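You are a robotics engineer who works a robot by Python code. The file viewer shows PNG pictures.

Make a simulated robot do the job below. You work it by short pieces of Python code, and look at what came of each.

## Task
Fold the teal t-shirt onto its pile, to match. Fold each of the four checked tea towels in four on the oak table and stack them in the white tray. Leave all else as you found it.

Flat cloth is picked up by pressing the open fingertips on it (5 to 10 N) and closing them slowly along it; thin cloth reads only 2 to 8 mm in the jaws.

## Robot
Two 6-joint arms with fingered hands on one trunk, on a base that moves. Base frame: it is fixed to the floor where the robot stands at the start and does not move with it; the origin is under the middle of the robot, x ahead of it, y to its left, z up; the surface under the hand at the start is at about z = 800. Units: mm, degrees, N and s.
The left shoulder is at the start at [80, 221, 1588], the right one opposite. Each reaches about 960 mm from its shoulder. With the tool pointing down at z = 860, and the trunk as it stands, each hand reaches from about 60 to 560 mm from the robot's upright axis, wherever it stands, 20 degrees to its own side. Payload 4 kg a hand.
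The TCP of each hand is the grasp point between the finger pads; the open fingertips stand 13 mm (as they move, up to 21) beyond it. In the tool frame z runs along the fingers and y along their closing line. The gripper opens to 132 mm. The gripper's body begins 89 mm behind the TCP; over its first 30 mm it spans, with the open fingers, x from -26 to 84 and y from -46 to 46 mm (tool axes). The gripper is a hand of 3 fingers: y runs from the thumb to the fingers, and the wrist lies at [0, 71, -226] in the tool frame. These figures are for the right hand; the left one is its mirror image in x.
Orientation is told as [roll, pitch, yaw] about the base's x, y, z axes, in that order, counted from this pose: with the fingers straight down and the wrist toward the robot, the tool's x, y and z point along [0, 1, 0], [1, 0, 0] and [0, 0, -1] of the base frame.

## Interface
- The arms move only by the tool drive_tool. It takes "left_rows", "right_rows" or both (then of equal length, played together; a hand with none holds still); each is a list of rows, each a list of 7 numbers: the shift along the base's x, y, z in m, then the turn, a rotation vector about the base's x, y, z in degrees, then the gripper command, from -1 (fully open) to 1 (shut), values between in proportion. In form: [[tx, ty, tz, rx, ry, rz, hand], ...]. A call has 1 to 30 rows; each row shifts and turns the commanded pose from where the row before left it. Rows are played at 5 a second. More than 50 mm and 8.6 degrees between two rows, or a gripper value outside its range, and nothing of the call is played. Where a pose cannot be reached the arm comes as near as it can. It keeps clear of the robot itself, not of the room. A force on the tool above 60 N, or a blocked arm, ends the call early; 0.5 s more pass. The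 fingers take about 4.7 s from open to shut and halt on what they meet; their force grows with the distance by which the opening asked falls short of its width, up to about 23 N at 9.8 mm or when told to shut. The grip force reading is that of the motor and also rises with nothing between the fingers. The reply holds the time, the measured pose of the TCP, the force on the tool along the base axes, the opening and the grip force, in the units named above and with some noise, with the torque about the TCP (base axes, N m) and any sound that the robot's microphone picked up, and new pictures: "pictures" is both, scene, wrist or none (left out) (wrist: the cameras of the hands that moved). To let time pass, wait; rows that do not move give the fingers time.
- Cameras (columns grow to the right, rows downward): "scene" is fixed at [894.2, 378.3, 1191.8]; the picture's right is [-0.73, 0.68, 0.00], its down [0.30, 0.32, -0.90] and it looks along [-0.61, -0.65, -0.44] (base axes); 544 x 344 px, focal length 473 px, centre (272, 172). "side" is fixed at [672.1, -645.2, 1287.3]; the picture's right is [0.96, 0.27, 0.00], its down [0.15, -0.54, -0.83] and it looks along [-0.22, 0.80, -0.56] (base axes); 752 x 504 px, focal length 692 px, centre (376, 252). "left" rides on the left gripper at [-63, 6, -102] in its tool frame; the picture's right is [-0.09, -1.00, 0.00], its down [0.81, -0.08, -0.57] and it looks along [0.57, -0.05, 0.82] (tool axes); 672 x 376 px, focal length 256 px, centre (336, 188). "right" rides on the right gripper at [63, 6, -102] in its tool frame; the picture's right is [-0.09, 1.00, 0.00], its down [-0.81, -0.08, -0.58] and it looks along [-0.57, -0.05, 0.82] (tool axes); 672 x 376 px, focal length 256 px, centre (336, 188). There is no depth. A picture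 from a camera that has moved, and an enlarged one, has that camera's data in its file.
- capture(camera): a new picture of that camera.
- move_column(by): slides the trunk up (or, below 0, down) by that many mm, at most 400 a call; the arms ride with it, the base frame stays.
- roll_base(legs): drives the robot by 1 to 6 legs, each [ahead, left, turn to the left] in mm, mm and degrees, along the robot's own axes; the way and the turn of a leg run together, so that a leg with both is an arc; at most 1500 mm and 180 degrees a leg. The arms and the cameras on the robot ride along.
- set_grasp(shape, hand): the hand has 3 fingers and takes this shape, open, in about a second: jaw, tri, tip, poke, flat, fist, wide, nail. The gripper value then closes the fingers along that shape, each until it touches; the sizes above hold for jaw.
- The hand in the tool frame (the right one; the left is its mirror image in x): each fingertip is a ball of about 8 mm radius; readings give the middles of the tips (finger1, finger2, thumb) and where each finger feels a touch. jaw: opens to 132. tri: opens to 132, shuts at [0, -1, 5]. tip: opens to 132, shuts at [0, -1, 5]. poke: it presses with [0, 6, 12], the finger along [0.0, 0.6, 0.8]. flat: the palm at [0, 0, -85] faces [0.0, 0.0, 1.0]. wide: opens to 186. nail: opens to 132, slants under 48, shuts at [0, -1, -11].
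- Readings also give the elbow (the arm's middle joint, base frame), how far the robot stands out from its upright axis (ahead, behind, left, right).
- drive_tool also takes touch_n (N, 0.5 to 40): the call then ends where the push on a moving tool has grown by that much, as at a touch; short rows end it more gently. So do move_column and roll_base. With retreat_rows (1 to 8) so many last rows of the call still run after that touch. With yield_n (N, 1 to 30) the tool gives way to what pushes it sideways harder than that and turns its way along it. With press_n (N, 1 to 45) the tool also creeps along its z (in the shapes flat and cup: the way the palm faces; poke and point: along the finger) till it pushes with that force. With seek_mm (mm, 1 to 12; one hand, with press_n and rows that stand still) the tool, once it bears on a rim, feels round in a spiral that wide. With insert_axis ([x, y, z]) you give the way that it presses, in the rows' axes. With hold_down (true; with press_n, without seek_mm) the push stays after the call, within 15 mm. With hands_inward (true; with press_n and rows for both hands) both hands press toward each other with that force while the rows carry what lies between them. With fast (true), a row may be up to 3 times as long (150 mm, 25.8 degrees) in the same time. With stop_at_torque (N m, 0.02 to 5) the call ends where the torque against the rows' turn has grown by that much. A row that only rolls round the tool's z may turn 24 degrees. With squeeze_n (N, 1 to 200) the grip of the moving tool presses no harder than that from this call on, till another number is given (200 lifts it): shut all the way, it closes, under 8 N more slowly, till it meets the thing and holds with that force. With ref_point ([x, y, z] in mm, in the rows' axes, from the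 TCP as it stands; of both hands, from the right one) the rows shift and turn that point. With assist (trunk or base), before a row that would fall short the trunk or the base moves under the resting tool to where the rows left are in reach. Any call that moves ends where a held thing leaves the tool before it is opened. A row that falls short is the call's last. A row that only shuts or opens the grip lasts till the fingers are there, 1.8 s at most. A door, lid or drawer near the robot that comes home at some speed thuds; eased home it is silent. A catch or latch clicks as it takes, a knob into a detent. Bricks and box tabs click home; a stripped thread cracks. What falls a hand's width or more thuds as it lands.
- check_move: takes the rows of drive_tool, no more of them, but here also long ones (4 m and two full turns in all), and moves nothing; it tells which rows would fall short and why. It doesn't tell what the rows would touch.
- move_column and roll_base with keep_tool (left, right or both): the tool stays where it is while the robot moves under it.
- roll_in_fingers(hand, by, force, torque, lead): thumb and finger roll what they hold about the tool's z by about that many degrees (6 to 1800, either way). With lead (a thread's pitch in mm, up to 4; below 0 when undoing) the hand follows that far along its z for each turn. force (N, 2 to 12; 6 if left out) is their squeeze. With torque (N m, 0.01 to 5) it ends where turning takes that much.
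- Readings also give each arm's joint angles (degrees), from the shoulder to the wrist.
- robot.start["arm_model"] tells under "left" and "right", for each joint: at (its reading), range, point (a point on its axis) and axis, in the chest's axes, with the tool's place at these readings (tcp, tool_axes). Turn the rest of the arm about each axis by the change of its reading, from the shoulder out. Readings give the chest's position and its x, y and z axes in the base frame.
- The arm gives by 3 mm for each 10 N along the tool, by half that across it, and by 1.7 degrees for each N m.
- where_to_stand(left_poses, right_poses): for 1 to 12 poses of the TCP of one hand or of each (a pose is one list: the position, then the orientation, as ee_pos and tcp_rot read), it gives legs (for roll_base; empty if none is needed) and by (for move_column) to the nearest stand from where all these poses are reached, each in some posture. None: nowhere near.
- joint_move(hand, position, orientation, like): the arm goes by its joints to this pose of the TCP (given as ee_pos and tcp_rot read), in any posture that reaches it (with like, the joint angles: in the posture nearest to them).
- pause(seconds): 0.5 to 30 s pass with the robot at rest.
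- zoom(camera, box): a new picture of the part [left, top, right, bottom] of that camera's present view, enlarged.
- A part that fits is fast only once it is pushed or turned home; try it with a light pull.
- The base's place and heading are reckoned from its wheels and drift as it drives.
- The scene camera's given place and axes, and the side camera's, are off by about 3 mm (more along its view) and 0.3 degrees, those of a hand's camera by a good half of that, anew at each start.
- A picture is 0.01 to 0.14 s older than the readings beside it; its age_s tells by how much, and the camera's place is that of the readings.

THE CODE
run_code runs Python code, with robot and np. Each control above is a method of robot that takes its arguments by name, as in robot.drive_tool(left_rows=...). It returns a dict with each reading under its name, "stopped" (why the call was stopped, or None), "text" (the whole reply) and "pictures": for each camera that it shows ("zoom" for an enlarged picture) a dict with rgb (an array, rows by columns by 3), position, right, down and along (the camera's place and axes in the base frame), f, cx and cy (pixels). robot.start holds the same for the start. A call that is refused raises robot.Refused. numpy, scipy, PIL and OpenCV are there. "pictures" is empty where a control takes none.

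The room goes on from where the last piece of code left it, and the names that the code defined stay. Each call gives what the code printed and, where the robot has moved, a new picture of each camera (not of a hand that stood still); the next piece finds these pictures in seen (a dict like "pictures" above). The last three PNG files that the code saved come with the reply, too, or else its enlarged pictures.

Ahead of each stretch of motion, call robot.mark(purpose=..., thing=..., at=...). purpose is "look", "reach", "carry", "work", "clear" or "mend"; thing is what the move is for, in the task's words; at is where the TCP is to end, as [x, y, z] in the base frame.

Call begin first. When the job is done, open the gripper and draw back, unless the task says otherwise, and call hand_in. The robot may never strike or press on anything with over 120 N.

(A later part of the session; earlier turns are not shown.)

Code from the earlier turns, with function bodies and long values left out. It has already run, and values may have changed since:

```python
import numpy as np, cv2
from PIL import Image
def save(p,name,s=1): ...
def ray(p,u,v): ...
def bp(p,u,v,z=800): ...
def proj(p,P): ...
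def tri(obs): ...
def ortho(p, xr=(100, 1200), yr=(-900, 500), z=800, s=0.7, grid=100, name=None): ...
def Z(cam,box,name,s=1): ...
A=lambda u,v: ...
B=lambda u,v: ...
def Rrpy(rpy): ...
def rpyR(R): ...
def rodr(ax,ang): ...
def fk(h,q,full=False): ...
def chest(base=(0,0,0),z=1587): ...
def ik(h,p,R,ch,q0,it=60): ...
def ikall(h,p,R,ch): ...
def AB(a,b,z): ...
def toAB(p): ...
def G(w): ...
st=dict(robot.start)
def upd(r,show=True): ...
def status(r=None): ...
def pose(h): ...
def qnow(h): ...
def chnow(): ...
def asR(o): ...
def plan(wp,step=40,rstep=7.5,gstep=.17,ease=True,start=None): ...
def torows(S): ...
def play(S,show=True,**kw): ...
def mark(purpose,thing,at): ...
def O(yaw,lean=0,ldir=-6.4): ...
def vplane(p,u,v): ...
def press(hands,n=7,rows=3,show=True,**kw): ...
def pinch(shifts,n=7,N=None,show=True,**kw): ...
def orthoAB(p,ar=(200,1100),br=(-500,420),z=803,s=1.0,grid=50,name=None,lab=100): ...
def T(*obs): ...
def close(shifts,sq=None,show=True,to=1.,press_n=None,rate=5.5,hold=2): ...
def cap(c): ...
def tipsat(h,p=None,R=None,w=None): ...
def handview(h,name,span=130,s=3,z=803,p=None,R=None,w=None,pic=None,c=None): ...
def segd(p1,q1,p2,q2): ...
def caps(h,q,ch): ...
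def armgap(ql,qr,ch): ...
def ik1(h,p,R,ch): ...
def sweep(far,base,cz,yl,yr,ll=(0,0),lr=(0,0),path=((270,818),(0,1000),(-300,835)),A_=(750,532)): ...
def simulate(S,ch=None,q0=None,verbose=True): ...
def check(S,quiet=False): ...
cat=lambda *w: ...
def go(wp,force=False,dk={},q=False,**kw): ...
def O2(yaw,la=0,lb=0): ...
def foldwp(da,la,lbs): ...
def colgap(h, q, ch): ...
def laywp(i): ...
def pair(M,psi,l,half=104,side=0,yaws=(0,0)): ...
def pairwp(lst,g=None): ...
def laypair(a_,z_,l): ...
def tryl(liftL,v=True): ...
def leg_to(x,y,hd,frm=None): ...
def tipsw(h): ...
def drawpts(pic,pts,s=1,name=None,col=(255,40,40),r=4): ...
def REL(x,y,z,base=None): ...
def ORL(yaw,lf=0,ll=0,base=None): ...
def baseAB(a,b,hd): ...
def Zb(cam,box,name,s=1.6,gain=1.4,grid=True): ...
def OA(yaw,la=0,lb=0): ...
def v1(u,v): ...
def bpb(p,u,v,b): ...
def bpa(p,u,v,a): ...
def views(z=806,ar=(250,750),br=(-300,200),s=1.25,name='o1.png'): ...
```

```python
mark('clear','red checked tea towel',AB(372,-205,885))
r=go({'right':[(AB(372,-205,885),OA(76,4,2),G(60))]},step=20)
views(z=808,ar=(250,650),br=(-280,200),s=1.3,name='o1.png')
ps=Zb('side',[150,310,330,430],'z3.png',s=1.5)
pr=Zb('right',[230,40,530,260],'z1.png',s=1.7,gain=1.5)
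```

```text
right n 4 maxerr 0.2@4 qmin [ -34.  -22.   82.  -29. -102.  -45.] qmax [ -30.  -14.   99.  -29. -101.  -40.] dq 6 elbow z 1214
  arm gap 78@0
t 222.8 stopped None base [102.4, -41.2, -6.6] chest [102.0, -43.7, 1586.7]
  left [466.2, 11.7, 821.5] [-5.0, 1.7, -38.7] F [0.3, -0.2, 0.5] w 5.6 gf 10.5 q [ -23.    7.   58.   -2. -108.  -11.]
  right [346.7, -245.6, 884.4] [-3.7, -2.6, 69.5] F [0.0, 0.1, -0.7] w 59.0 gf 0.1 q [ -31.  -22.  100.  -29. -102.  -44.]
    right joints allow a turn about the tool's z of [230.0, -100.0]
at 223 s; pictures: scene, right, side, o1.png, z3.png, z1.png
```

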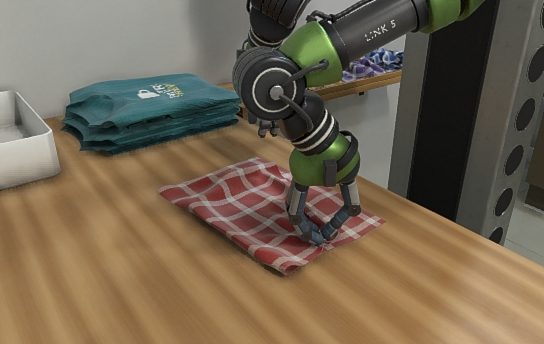

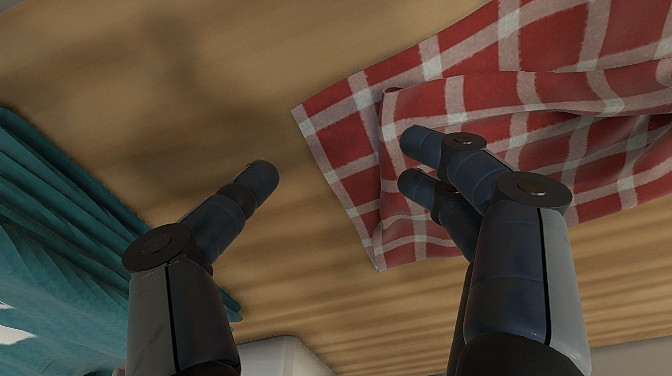

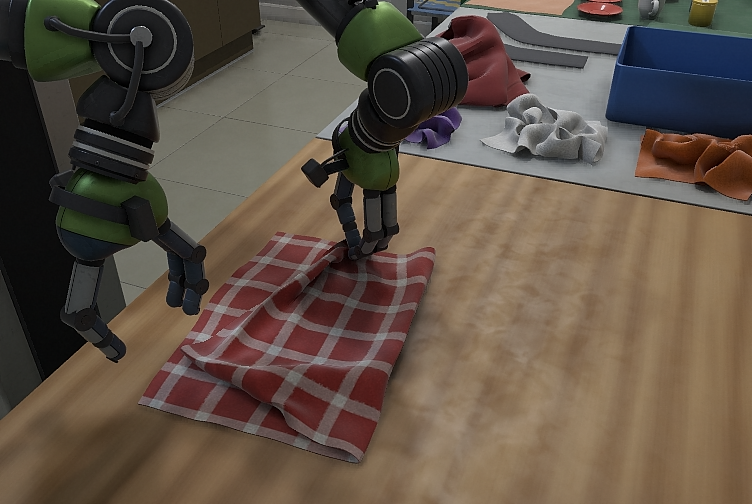

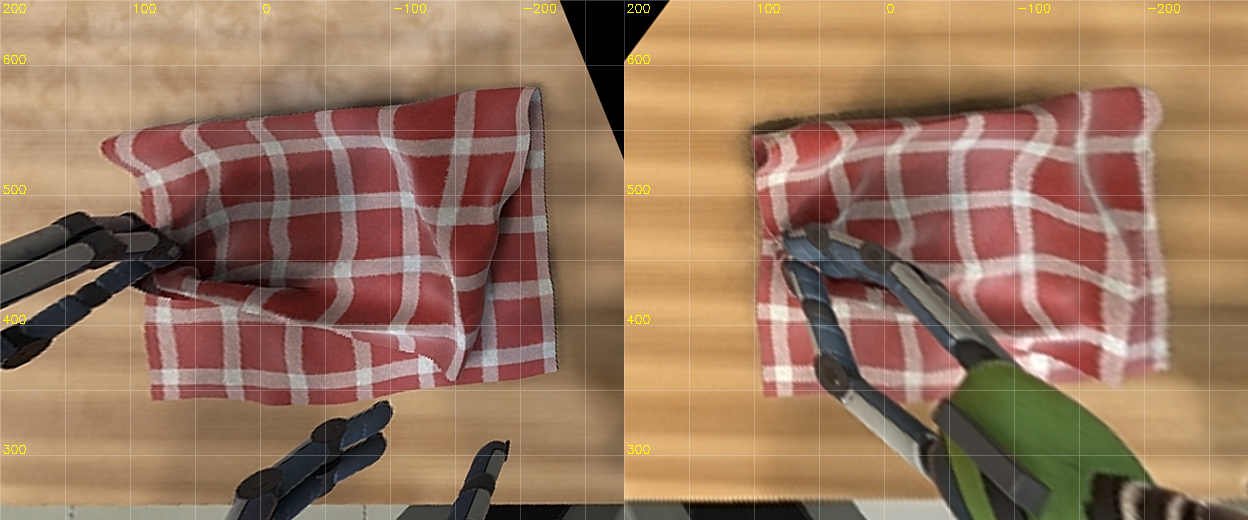

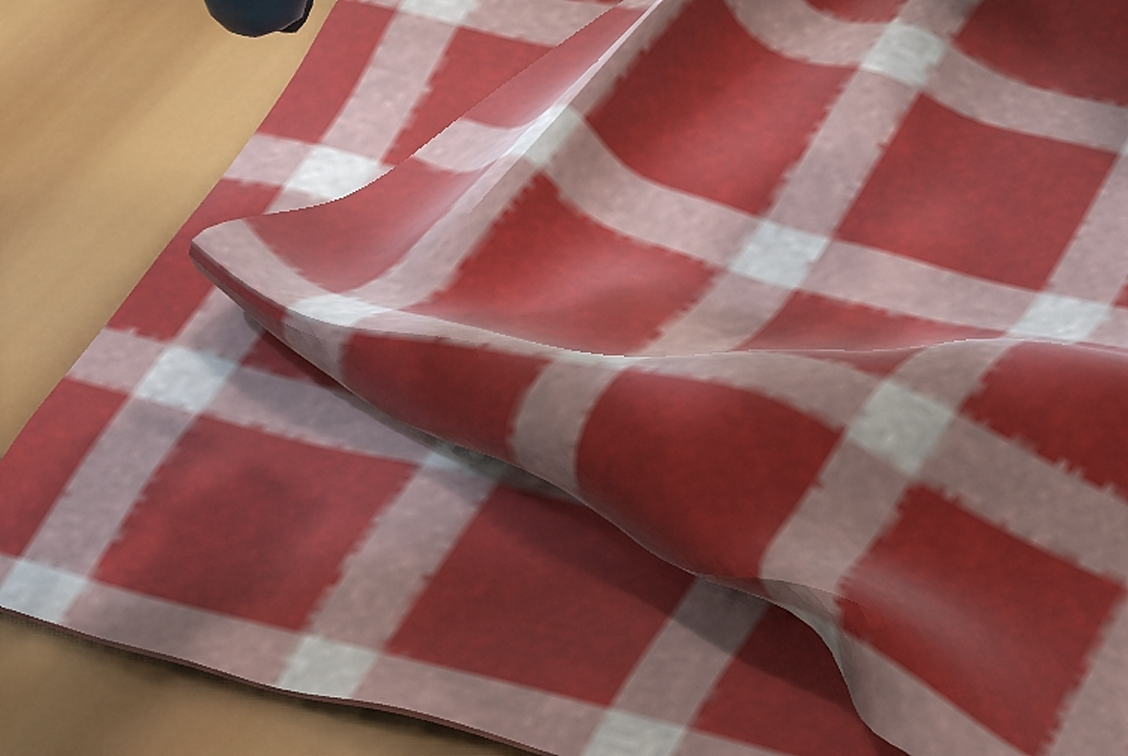

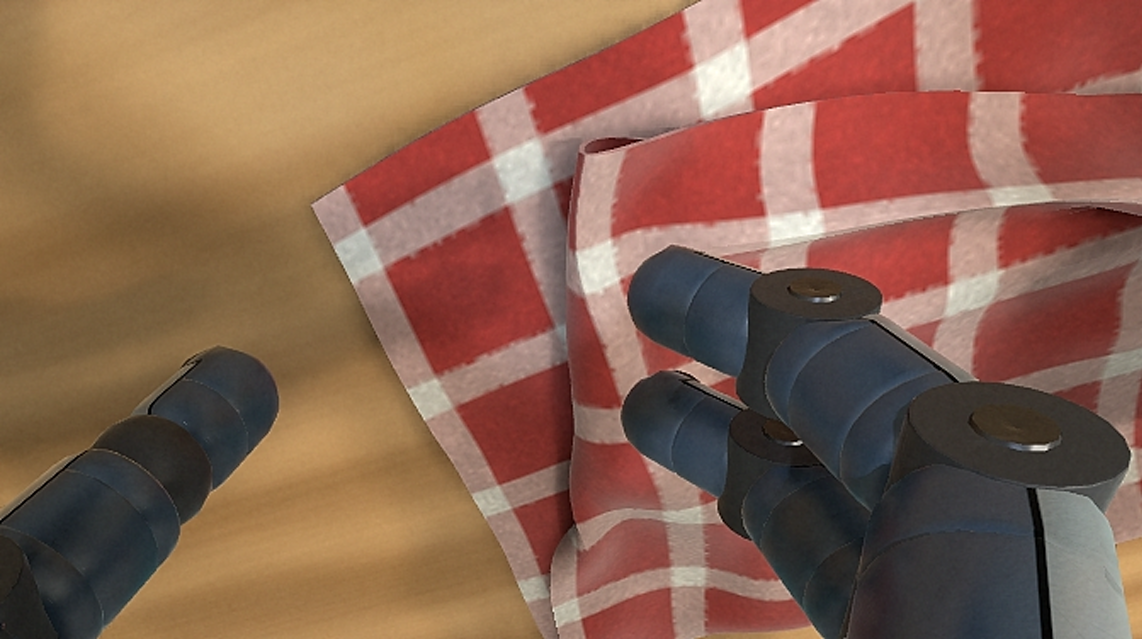

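```python
print(T((ps,193,245),(pr,583,145)))
print(T((ps,330,312),(pr,597,265)))
print(T((ps,545,135),(pr,790,228)))
print(toAB(bp(pr,312,204,804)), toAB(bp(cap('side'),139,403,804)))
handview('right','h1.png',span=110,s=4,z=820,p=AB(392,-168,824),R=OA(80,5,5),w=40)
```

```text
(array([ 367.4, -165.9,  821.5]), [(-18.4, 13.0), (15.0, 4.7)])
(array([ 396.1, -169.5,  820.9]), [(-13.3, 11.0), (10.3, 3.2)])
(array([ 404.8, -122.3,  819.7]), [(-17.1, 20.6), (18.4, 4.6)])
[ 362.7 -232.6  804. ] [ 362.3 -224.9  804. ]
at 223 s; pictures: h1.png
```

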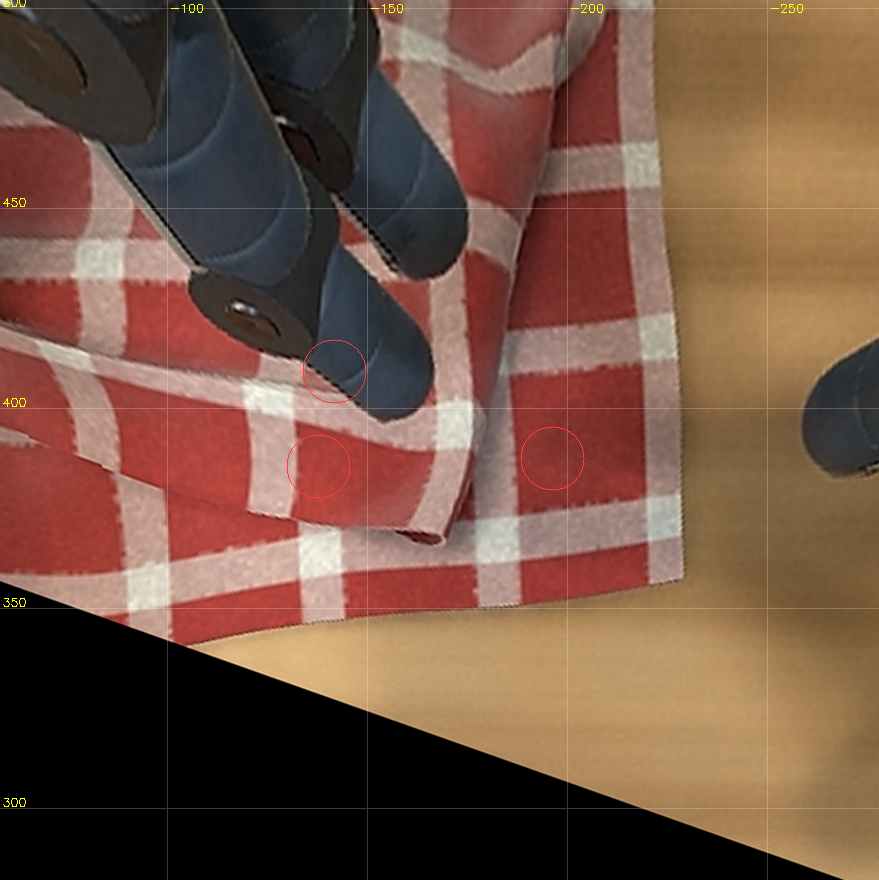

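```python
print(st['right_fingertips'])
mark('mend','red checked tea towel',AB(390,-163,822))
r=go({'right':[(AB(388,-166,850),OA(80,4,4),G(50)),(AB(390,-163,824),OA(80,3,4),G(46))]},step=16)
r=press(['right'],3,rows=3)
print(toAB(pose('right')[0]),st['right_fingertips'],[ (k,v) for k,v in st.items() if 'touch' in k])
ps=Zb('side',[130,300,310,420],'z3.png',s=1.5)
pr=Zb('right',[230,40,530,260],'z1.png',s=1.5,gain=1.5)
```

```text
[[12.1, 37.9, 6.2], [-11.7, 37.9, 5.2], [0.5, -39.3, 3.1]]
right n 7 maxerr 0.1@1 qmin [ -35.  -22.   82.  -29. -102.  -44.] qmax [-30. -14.  99. -26. -94. -41.] dq 4 elbow z 1214
  arm gap 77@7
t 224.7 stopped None base [102.4, -41.2, -6.6] chest [102.4, -43.5, 1586.7]
  left [466.1, 11.8, 821.5] [-5.0, 1.7, -38.7] F [0.5, -0.2, 0.8] w 5.6 gf 10.2 q [ -23.    7.   59.   -2. -108.  -11.]
  right [368.9, -205.1, 824.8] [-2.4, -4.6, 73.9] F [0.3, 0.3, 0.3] w 46.8 gf 0.0 q [-35. -14.  83. -26. -94. -40.]
    right joints allow a turn about the tool's z of [220.0, -100.0]
t 225.4 stopped None base [102.4, -41.2, -6.6] chest [102.3, -43.5, 1586.7]
  left [466.1, 11.8, 821.5] [-5.0, 1.7, -38.7] F [0.3, -0.3, 0.7] w 5.6 gf 9.9 q [ -23.    7.   59.   -2. -108.  -11.]
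  right [369.5, -204.8, 823.0] [-2.4, -4.7, 73.9] F [0.3, 0.4, 0.3] w 46.8 gf 0.1 q [-35. -14.  83. -26. -94. -40.]
    left_mean force [0.44, -0.24, 0.78]
    right_mean force [0.09, 0.16, 0.19]
    right joints allow a turn about the tool's z of [220.0, -100.0]
[ 390.  -162.3  823. ] [[11.8, 30.8, 5.1], [-12.3, 31.1, 4.8], [-0.1, -31.9, 4.2]] []
at 225 s; pictures: scene, right, side, z3.png, z1.png
```

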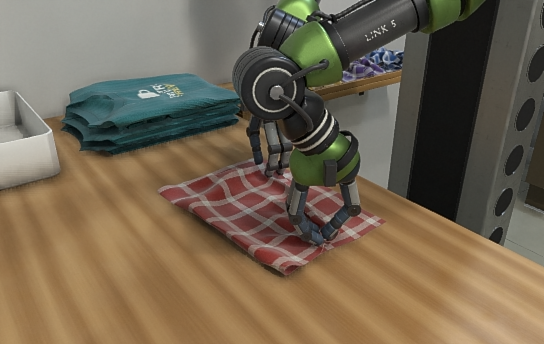

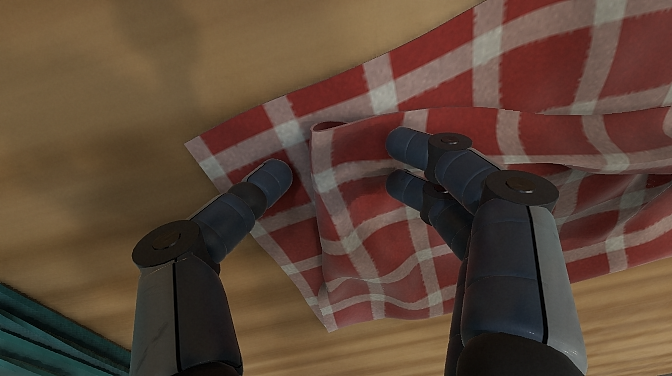

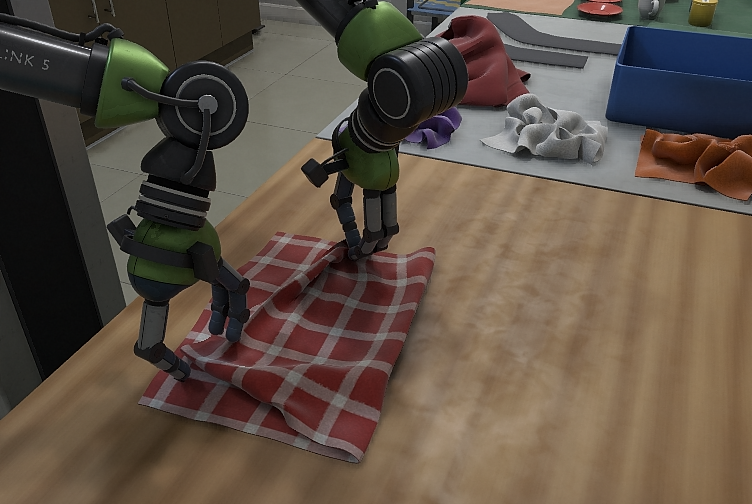

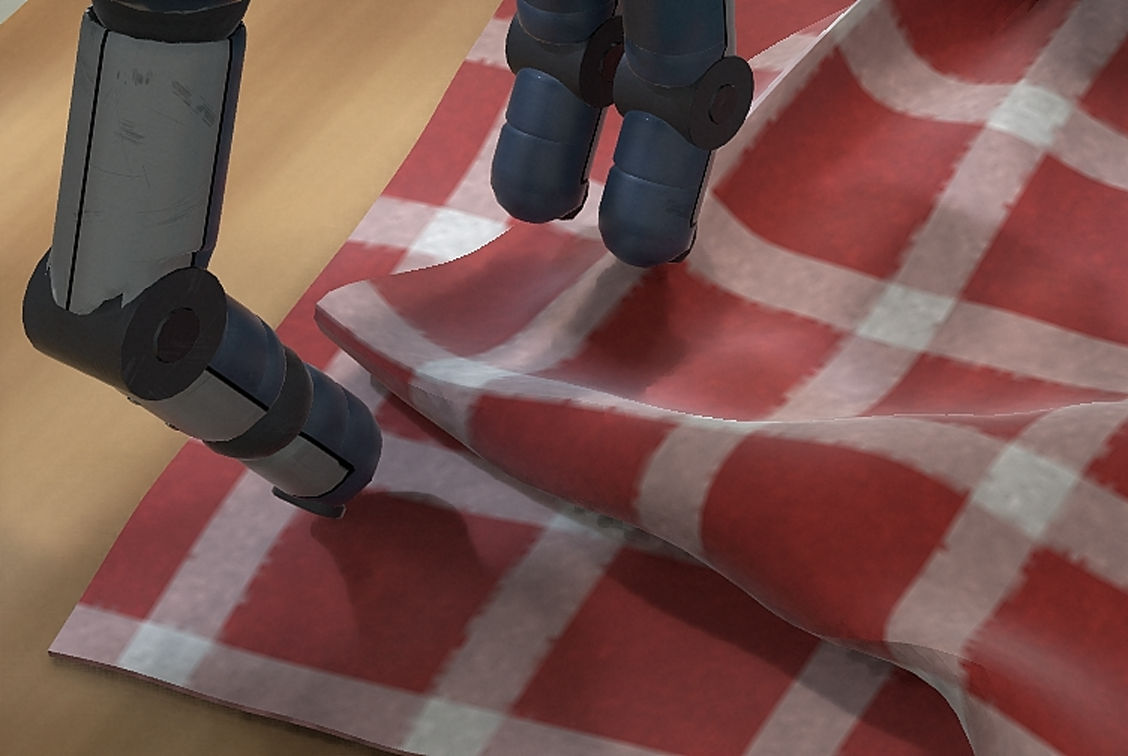

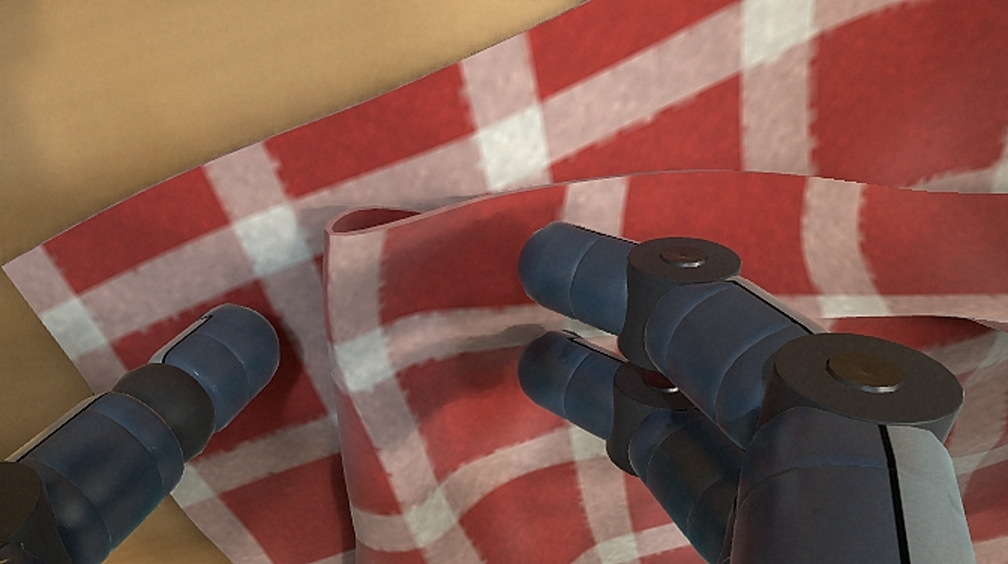

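```python
r=go({'right':[(AB(390,-162,820.8),None,None)]},q=True)
R=pose('right')[1]; y=R[:,1].copy(); y[2]=0
r=close({'right':y*17+np.array([0,0,-1.0])},sq=11)
ps=Zb('side',[130,300,310,420],'z3.png',s=1.5)
pr=Zb('right',[230,40,530,260],'z1.png',s=1.5,gain=1.5)
```

```text
t 226.1 stopped None base [102.4, -41.2, -6.6] chest [102.3, -43.5, 1586.7]
  left [466.1, 11.8, 821.5] [-5.0, 1.7, -38.7] F [0.0, -0.5, 0.7] w 5.6 gf 10.3 q [ -23.    7.   59.   -2. -108.  -11.]
  right [369.4, -204.5, 820.1] [-2.4, -4.7, 73.9] F [0.1, 0.1, 0.2] w 46.8 gf 0.0 q [-36. -14.  82. -26. -93. -40.]
    right joints allow a turn about the tool's z of [220.0, -100.0]
t 228.9 stopped None base [102.4, -41.2, -6.6] chest [102.3, -43.5, 1586.7]
  left [466.0, 11.8, 821.5] [-5.0, 1.7, -38.7] F [0.4, -0.6, 0.9] w 5.6 gf 9.8 q [ -23.    7.   59.   -2. -108.  -11.]
  right [373.7, -188.6, 819.3] [-2.4, -4.7, 73.9] F [0.2, -0.3, 0.6] w 0.0 gf 10.7 q [-38. -12.  80. -25. -94. -38.]
    left_mean force [0.46, -0.22, 0.77]
    right_mean force [-0.16, -0.48, 0.88]
    right joints allow a turn about the tool's z of [220.0, -110.0]
  tips right [[11.9, 5.1, 6.8], [-12.4, 4.2, 6.3], [0.5, -10.3, 4.9]]
at 229 s; pictures: scene, right, side, z3.png, z1.png
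```

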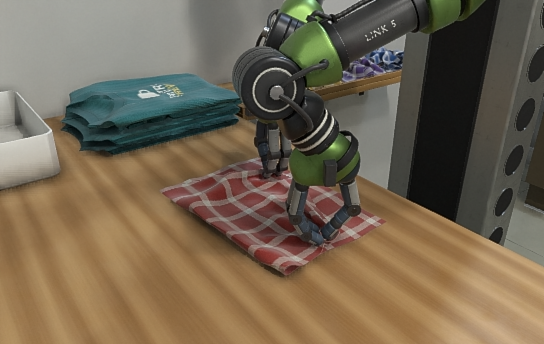

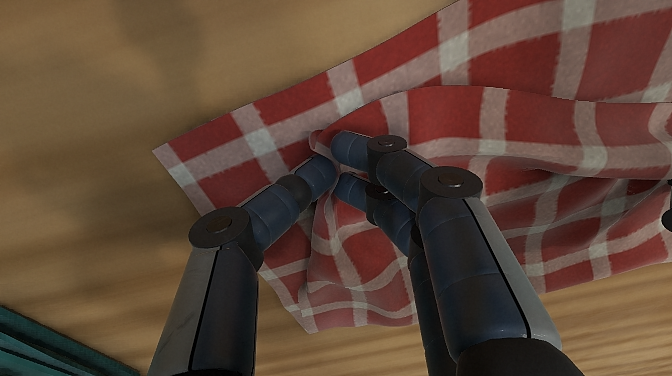

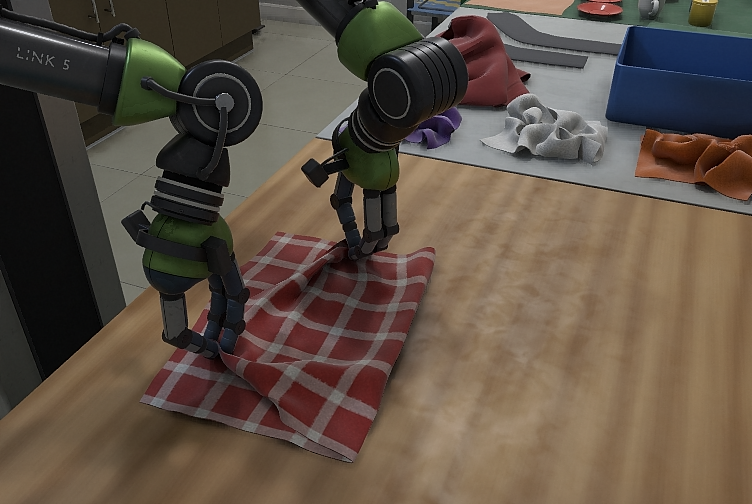

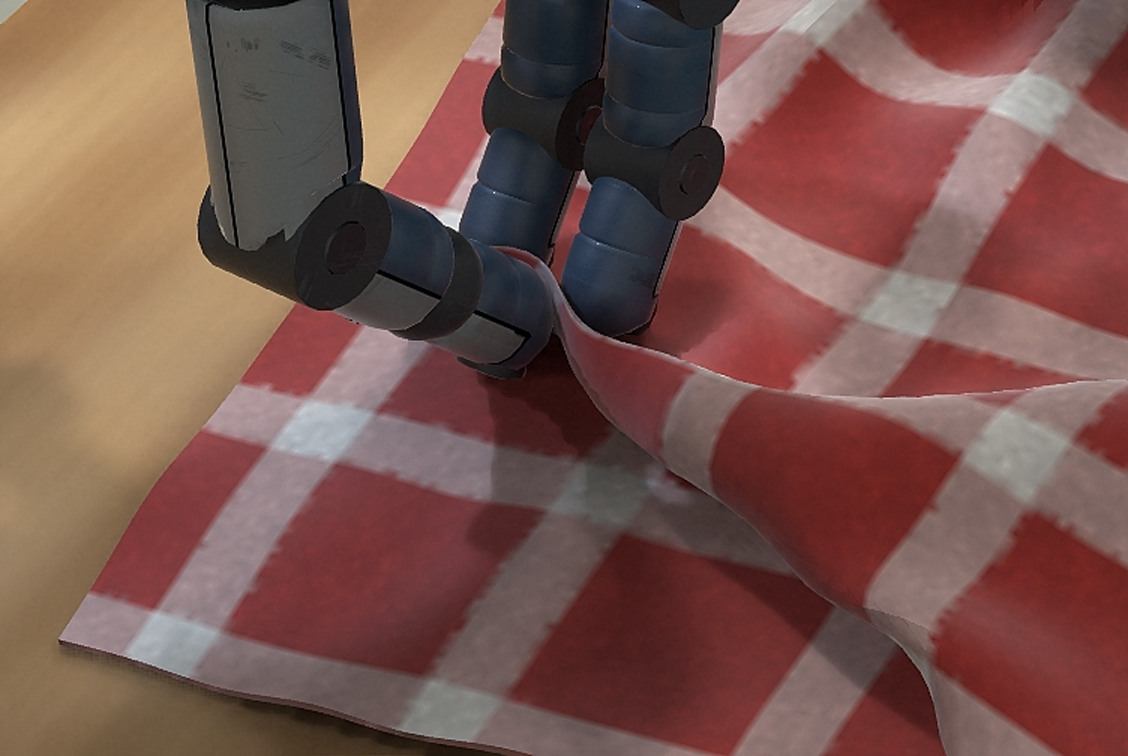

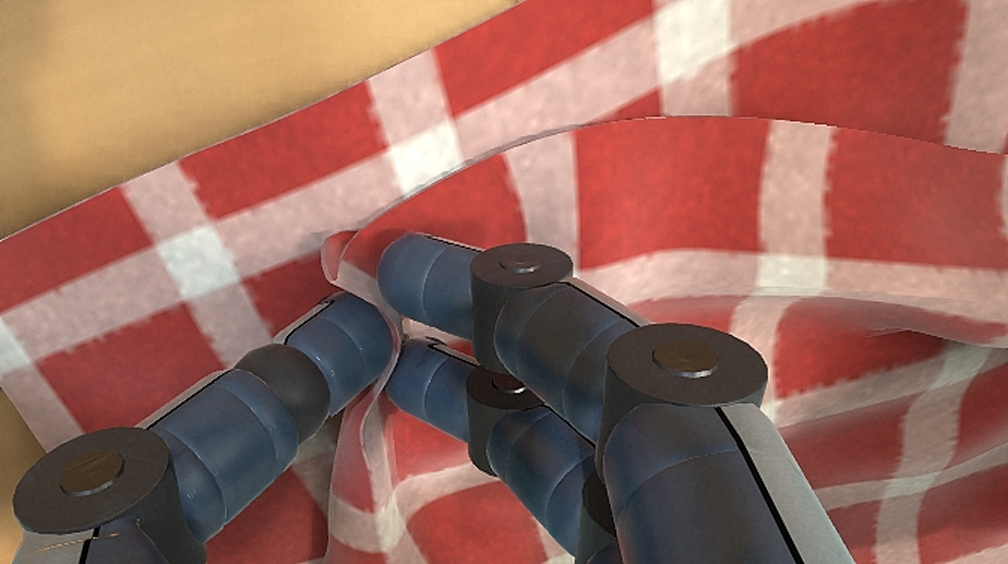

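```python
wp={'left':[(AB(470,62,860),OA(-36,8,-8),None),(AB(545,62,925),OA(-40,28,-14),None),(AB(650,64,895),OA(-45,42,-14),None),(AB(728,66,828),OA(-45,45,-14),None)],
    'right':[(AB(425,-152,870),OA(72,8,8),None),(AB(555,-160,945),OA(62,28,14),None),(AB(680,-160,905),OA(55,42,14),None),(AB(768,-158,828),OA(55,45,14),None)]}
S=plan(wp,step=28)
for z in [1587,1540,1500]:
    print(z); simulate(S,ch=chest((102.4,-41.2,-6.6),z))
```

```text
1587
left n 18 maxerr 0.1@17 qmin [ -24.   -9.   35.  -24. -108.  -16.] qmax [-16.  21.  96.  -2. -48.  -7.] dq 12 elbow z 1210
right n 18 maxerr 7.5@18 qmin [-38. -16.   2. -43. -97. -39.] qmax [-12.  38. 102. -22. -32.   2.] dq 27 elbow z 1211
  arm gap 48@3
1540
left n 18 maxerr 7.7@0 qmin [ -24.   -9.   55.  -20. -115.  -18.] qmax [-16.  13. 104.  -2. -60. -11.] dq 9 elbow z 1163
right n 18 maxerr 0.1@17 qmin [ -38.  -17.   45.  -28. -104.  -42.] qmax [-12.  20. 110. -22. -53. -18.] dq 11 elbow z 1164
  arm gap 47@3
1500
left n 18 maxerr 34.0@0 qmin [ -24.  -10.   67.  -19. -115.  -19.] qmax [-16.  10. 111.  -2. -68. -12.] dq 7 elbow z 1123
right n 18 maxerr 0.1@0 qmin [ -38.  -18.   59.  -26. -110.  -45.] qmax [-12.  16. 116. -22. -61. -23.] dq 9 elbow z 1124
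  arm gap 47@2
at 229 s; pictures: none, as the robot has not moved
```

```python
mark('mend','red checked tea towel',AB(768,-158,828))
r=go({h:l[:2] for h,l in wp.items()},step=28,q=True)
upd(robot.move_column(by=-80,keep_tool='both'))
ps=Zb('side',[150,100,600,480],'z3.png',s=1.4)
pc=Zb('scene',[110,80,410,290],'z2.png',s=1.8)
```

```text
t 231.5 stopped None base [102.4, -41.2, -6.6] chest [102.2, -43.3, 1586.7]
  left [549.1, 1.1, 924.6] [8.3, -30.6, -48.6] F [-0.4, -0.6, 0.8] w 5.4 gf 10.4 q [-21.  -9.  96.  -9. -94. -16.]
  right [534.1, -220.8, 944.7] [-19.0, -24.9, 60.1] F [-0.6, 1.9, 0.1] w 0.0 gf 10.5 q [-19. -11. 100. -22. -89. -37.]
    left joints allow a turn about the tool's z of [310.0, -340.0]
    right joints allow a turn about the tool's z of [220.0, -110.0]
t 233.5 stopped None base [102.4, -41.2, -6.6] chest [102.1, -43.2, 1507.0]
  left [548.6, 1.1, 925.4] [8.2, -30.6, -48.6] F [-0.3, -0.1, 0.6] w 5.4 gf 9.8 q [ -21.  -10.  110.  -10. -107.  -19.]
  right [534.2, -221.0, 944.9] [-19.0, -24.9, 60.1] F [-0.5, 1.5, 0.4] w 0.0 gf 10.6 q [ -19.  -11.  113.  -22. -102.  -42.]
at 233 s; pictures: scene, right, left, side, z3.png, z2.png
```

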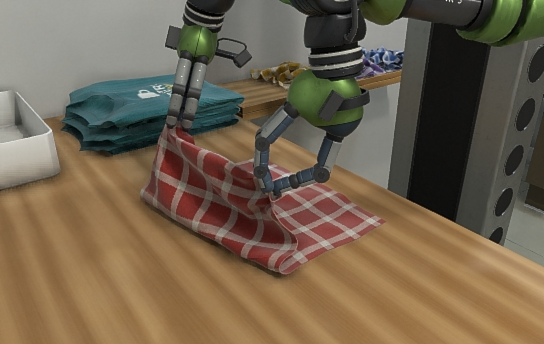

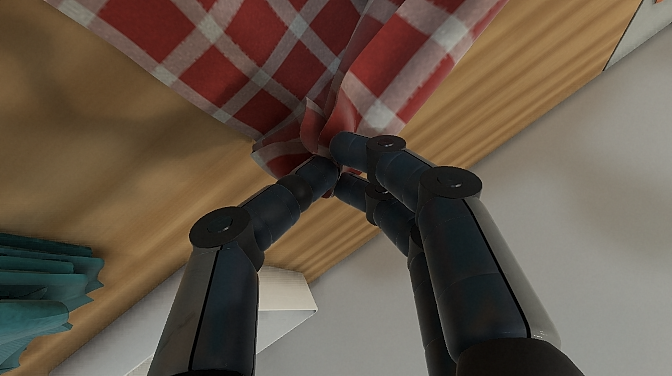

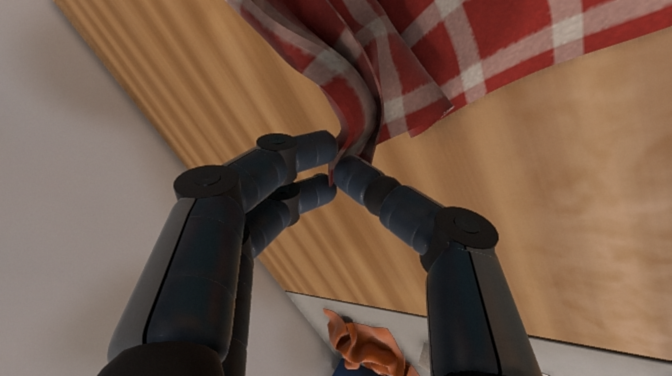

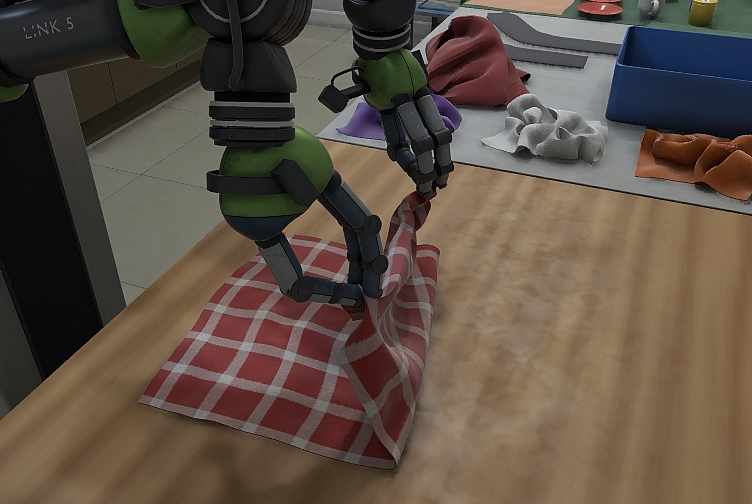

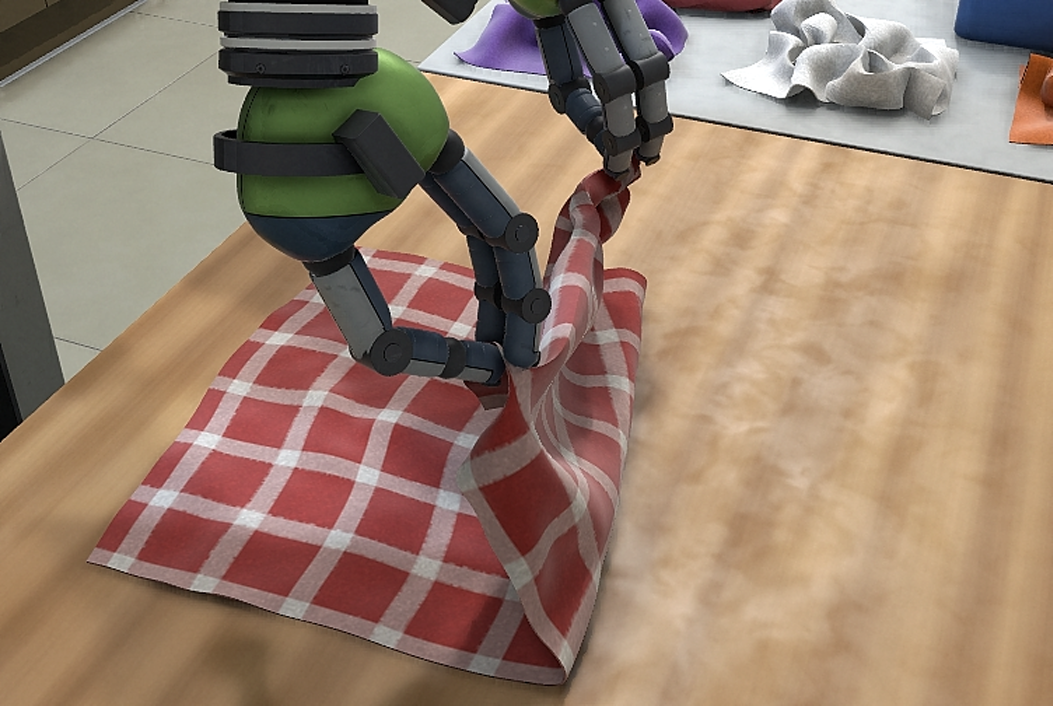

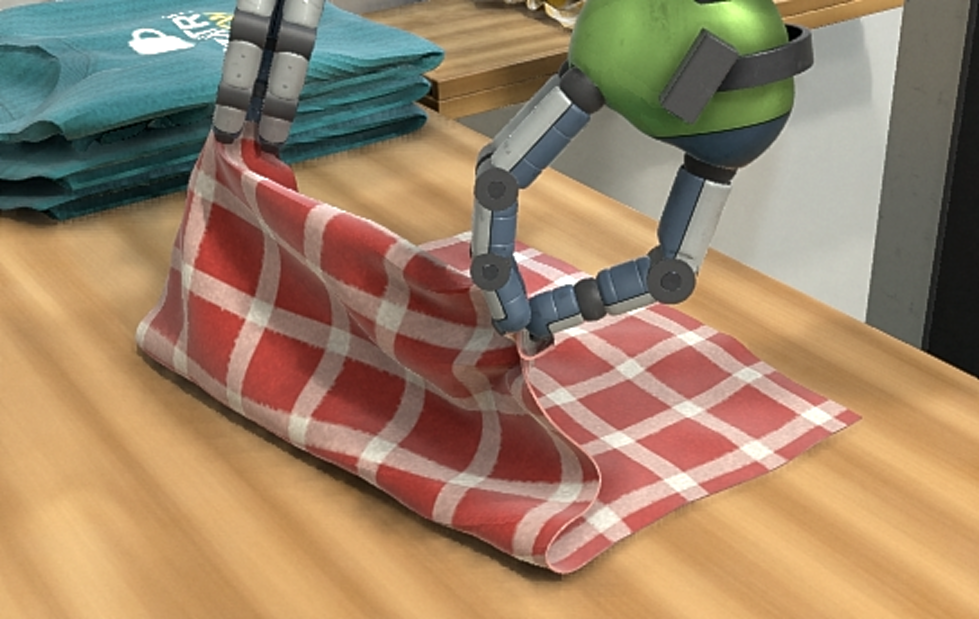

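```python
wp={'left':[(AB(655,66,905),OA(-45,42,-14),None),(AB(720,70,850),OA(-45,45,-14),None),(AB(748,72,828),OA(-45,45,-14),None)],
    'right':[(AB(675,-158,915),OA(55,42,14),None),(AB(745,-155,855),OA(55,45,14),None),(AB(775,-153,828),OA(55,45,14),None)]}
r=go(wp,step=26)
views(z=805,ar=(300,850),br=(-280,200),s=1.25,name='o1.png')
ps=Zb('side',[300,150,700,490],'z3.png',s=1.4)
pc=Zb('scene',[60,130,330,320],'z2.png',s=1.8)
```

```text
left n 11 maxerr 0.2@1 qmin [ -21.   -9.   60.  -19. -107.  -20.] qmax [-14.  15. 109. -10. -65. -17.] dq 7 elbow z 1130
right n 11 maxerr 0.2@1 qmin [ -19.  -10.   53.  -26. -101.  -43.] qmax [-13.  19. 113. -22. -59. -22.] dq 9 elbow z 1131
  arm gap 79@5
t 236.9 stopped None base [102.4, -41.2, -6.6] chest [103.6, -43.3, 1506.9]
  left [751.4, -12.2, 827.4] [26.5, -40.5, -61.5] F [-0.2, -0.9, 1.8] w 5.4 gf 10.2 q [-14.  14.  62. -18. -65. -17.]
  right [752.9, -238.1, 827.1] [-33.1, -35.7, 59.3] F [-0.7, 1.7, 2.3] w 0.0 gf 11.1 q [-13.  18.  54. -25. -60. -22.]
    left joints allow a turn about the tool's z of [130.0, -210.0]
    right joints allow a turn about the tool's z of [220.0, -110.0]
at 237 s; pictures: scene, right, left, side, o1.png, z3.png, z2.png
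```

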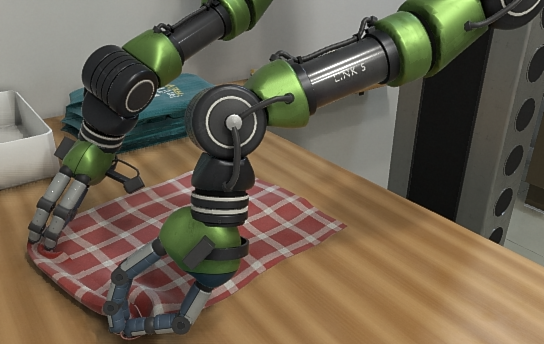

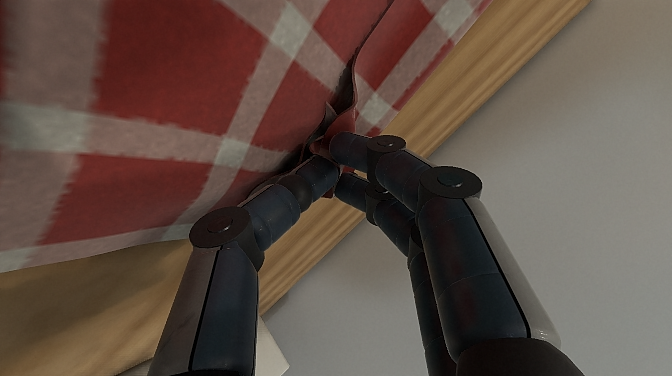

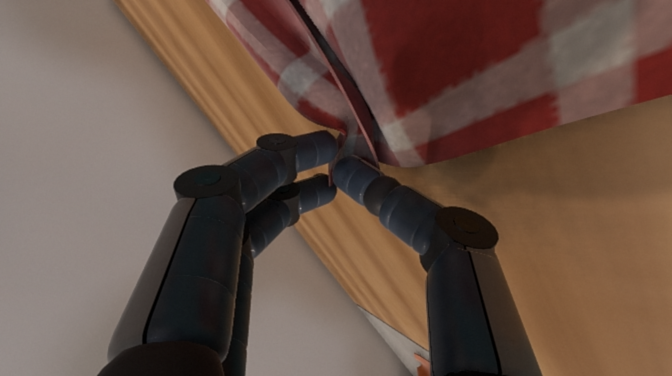

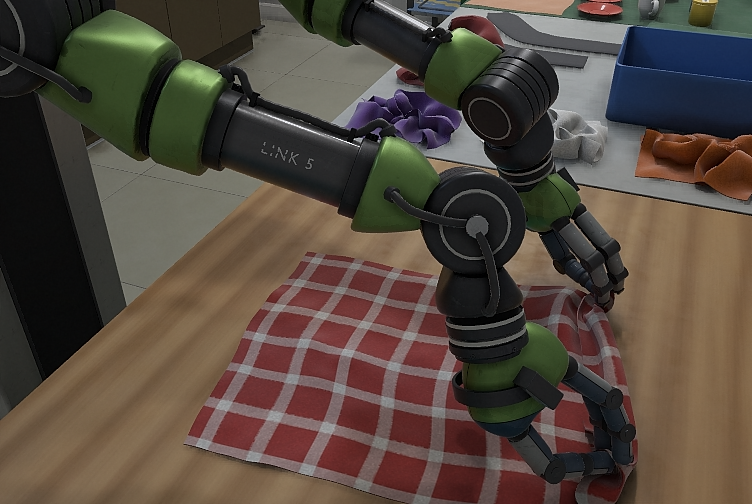

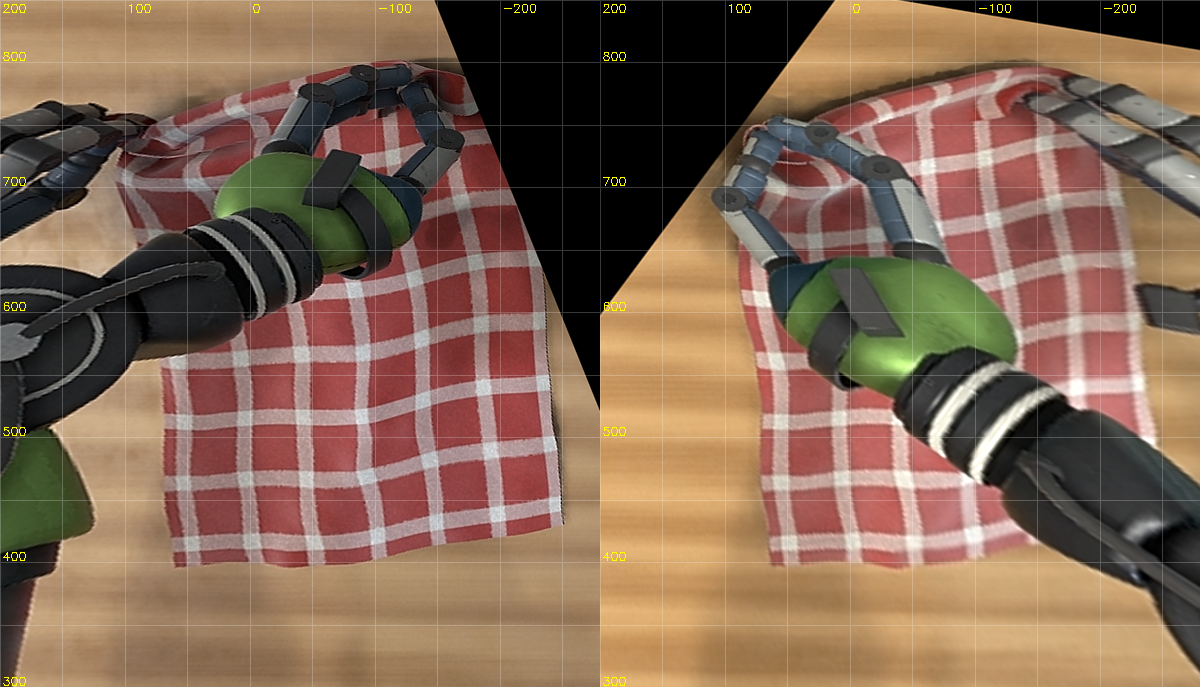

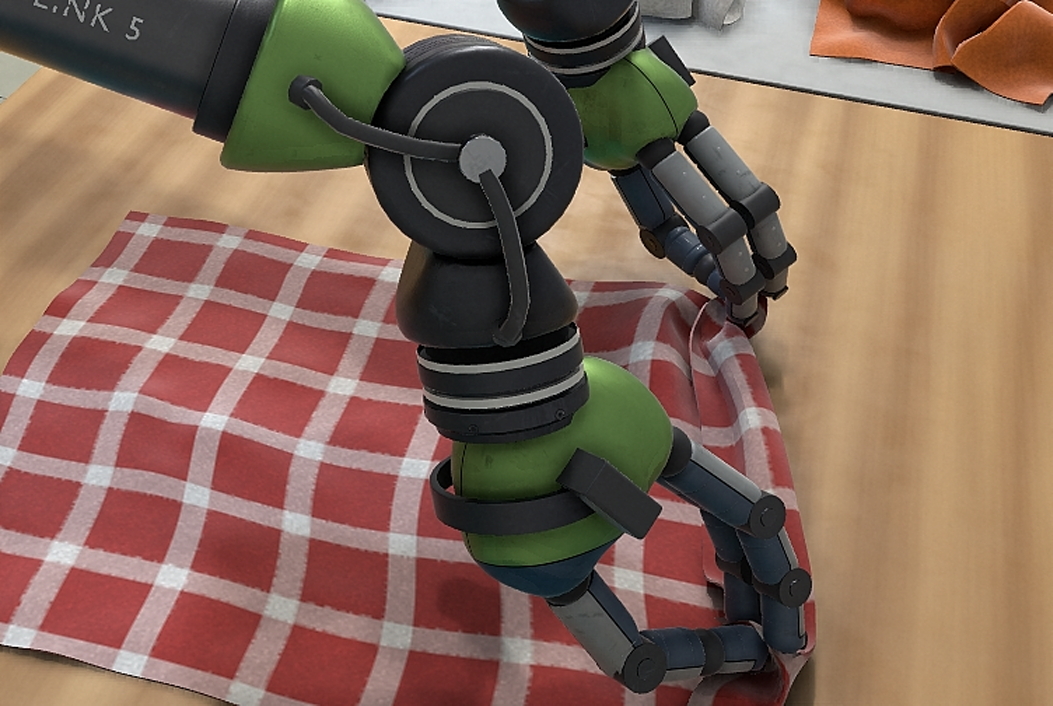

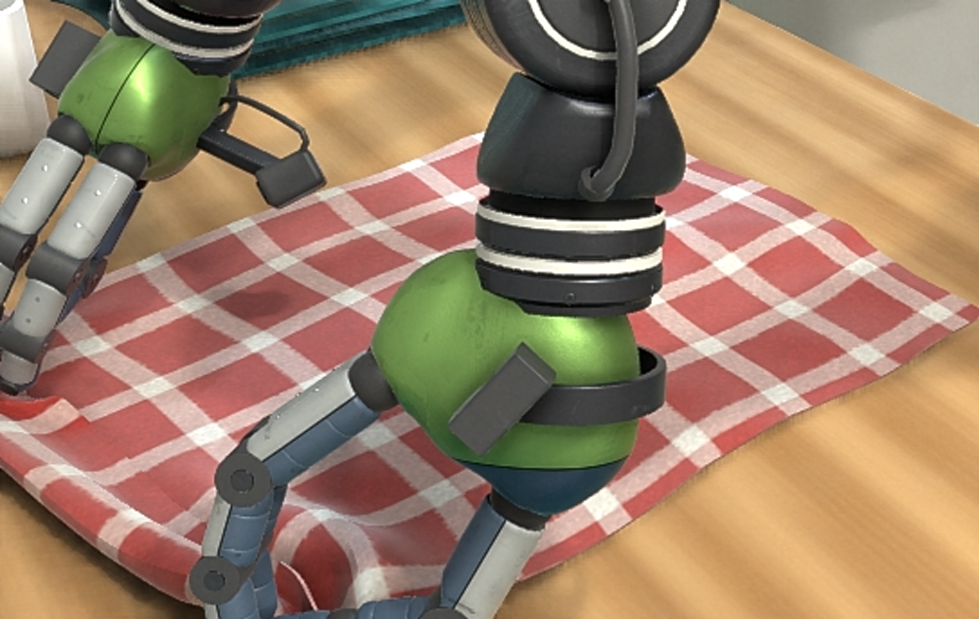

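```python
mark('clear','red checked tea towel',AB(765,-175,885))
wp={'left':[(AB(758,76,845),OA(-45,40,-12),G(36)),(AB(750,95,890),OA(-45,38,-8),G(46))],
    'right':[(AB(783,-160,845),OA(55,42,10),G(36)),(AB(765,-180,890),OA(55,40,6),G(46))]}
r=go(wp,step=20,gstep=.1)
views(z=808,ar=(550,950),br=(-300,200),s=1.25,name='o1.png')
hl=handview('left',None,span=150,s=2,z=810,c=(770,20)); hr=handview('right',None,span=150,s=2,z=810,c=(790,-130))
Image.fromarray(np.hstack([hl,hr])).save('h1.png')
pc=Zb('scene',[0,180,240,344],'z2.png',s=1.8)
```

```text
left n 10 maxerr 0.1@7 qmin [-14.  14.  59. -21. -85. -23.] qmax [-13.  18.  72. -18. -65. -17.] dq 5 elbow z 1153
right n 10 maxerr 0.1@7 qmin [-14.  16.  52. -29. -79. -28.] qmax [-13.  21.  69. -25. -59. -21.] dq 6 elbow z 1158
  arm gap 67@7
t 240.1 stopped None base [102.4, -41.2, -6.6] chest [104.2, -43.4, 1506.9]
  left [756.3, 10.7, 889.5] [23.5, -31.6, -58.0] F [0.0, -0.7, 1.1] w 44.5 gf 0.0 q [-13.  15.  73. -21. -85. -23.]
  right [740.8, -264.8, 889.8] [-32.0, -26.6, 56.3] F [-0.2, 1.7, 0.0] w 46.1 gf 0.1 q [-13.  16.  70. -29. -79. -28.]
    left joints allow a turn about the tool's z of [140.0, -210.0]
    right joints allow a turn about the tool's z of [220.0, -120.0]
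at 240 s; pictures: scene, right, left, side, o1.png, h1.png, z2.png
```

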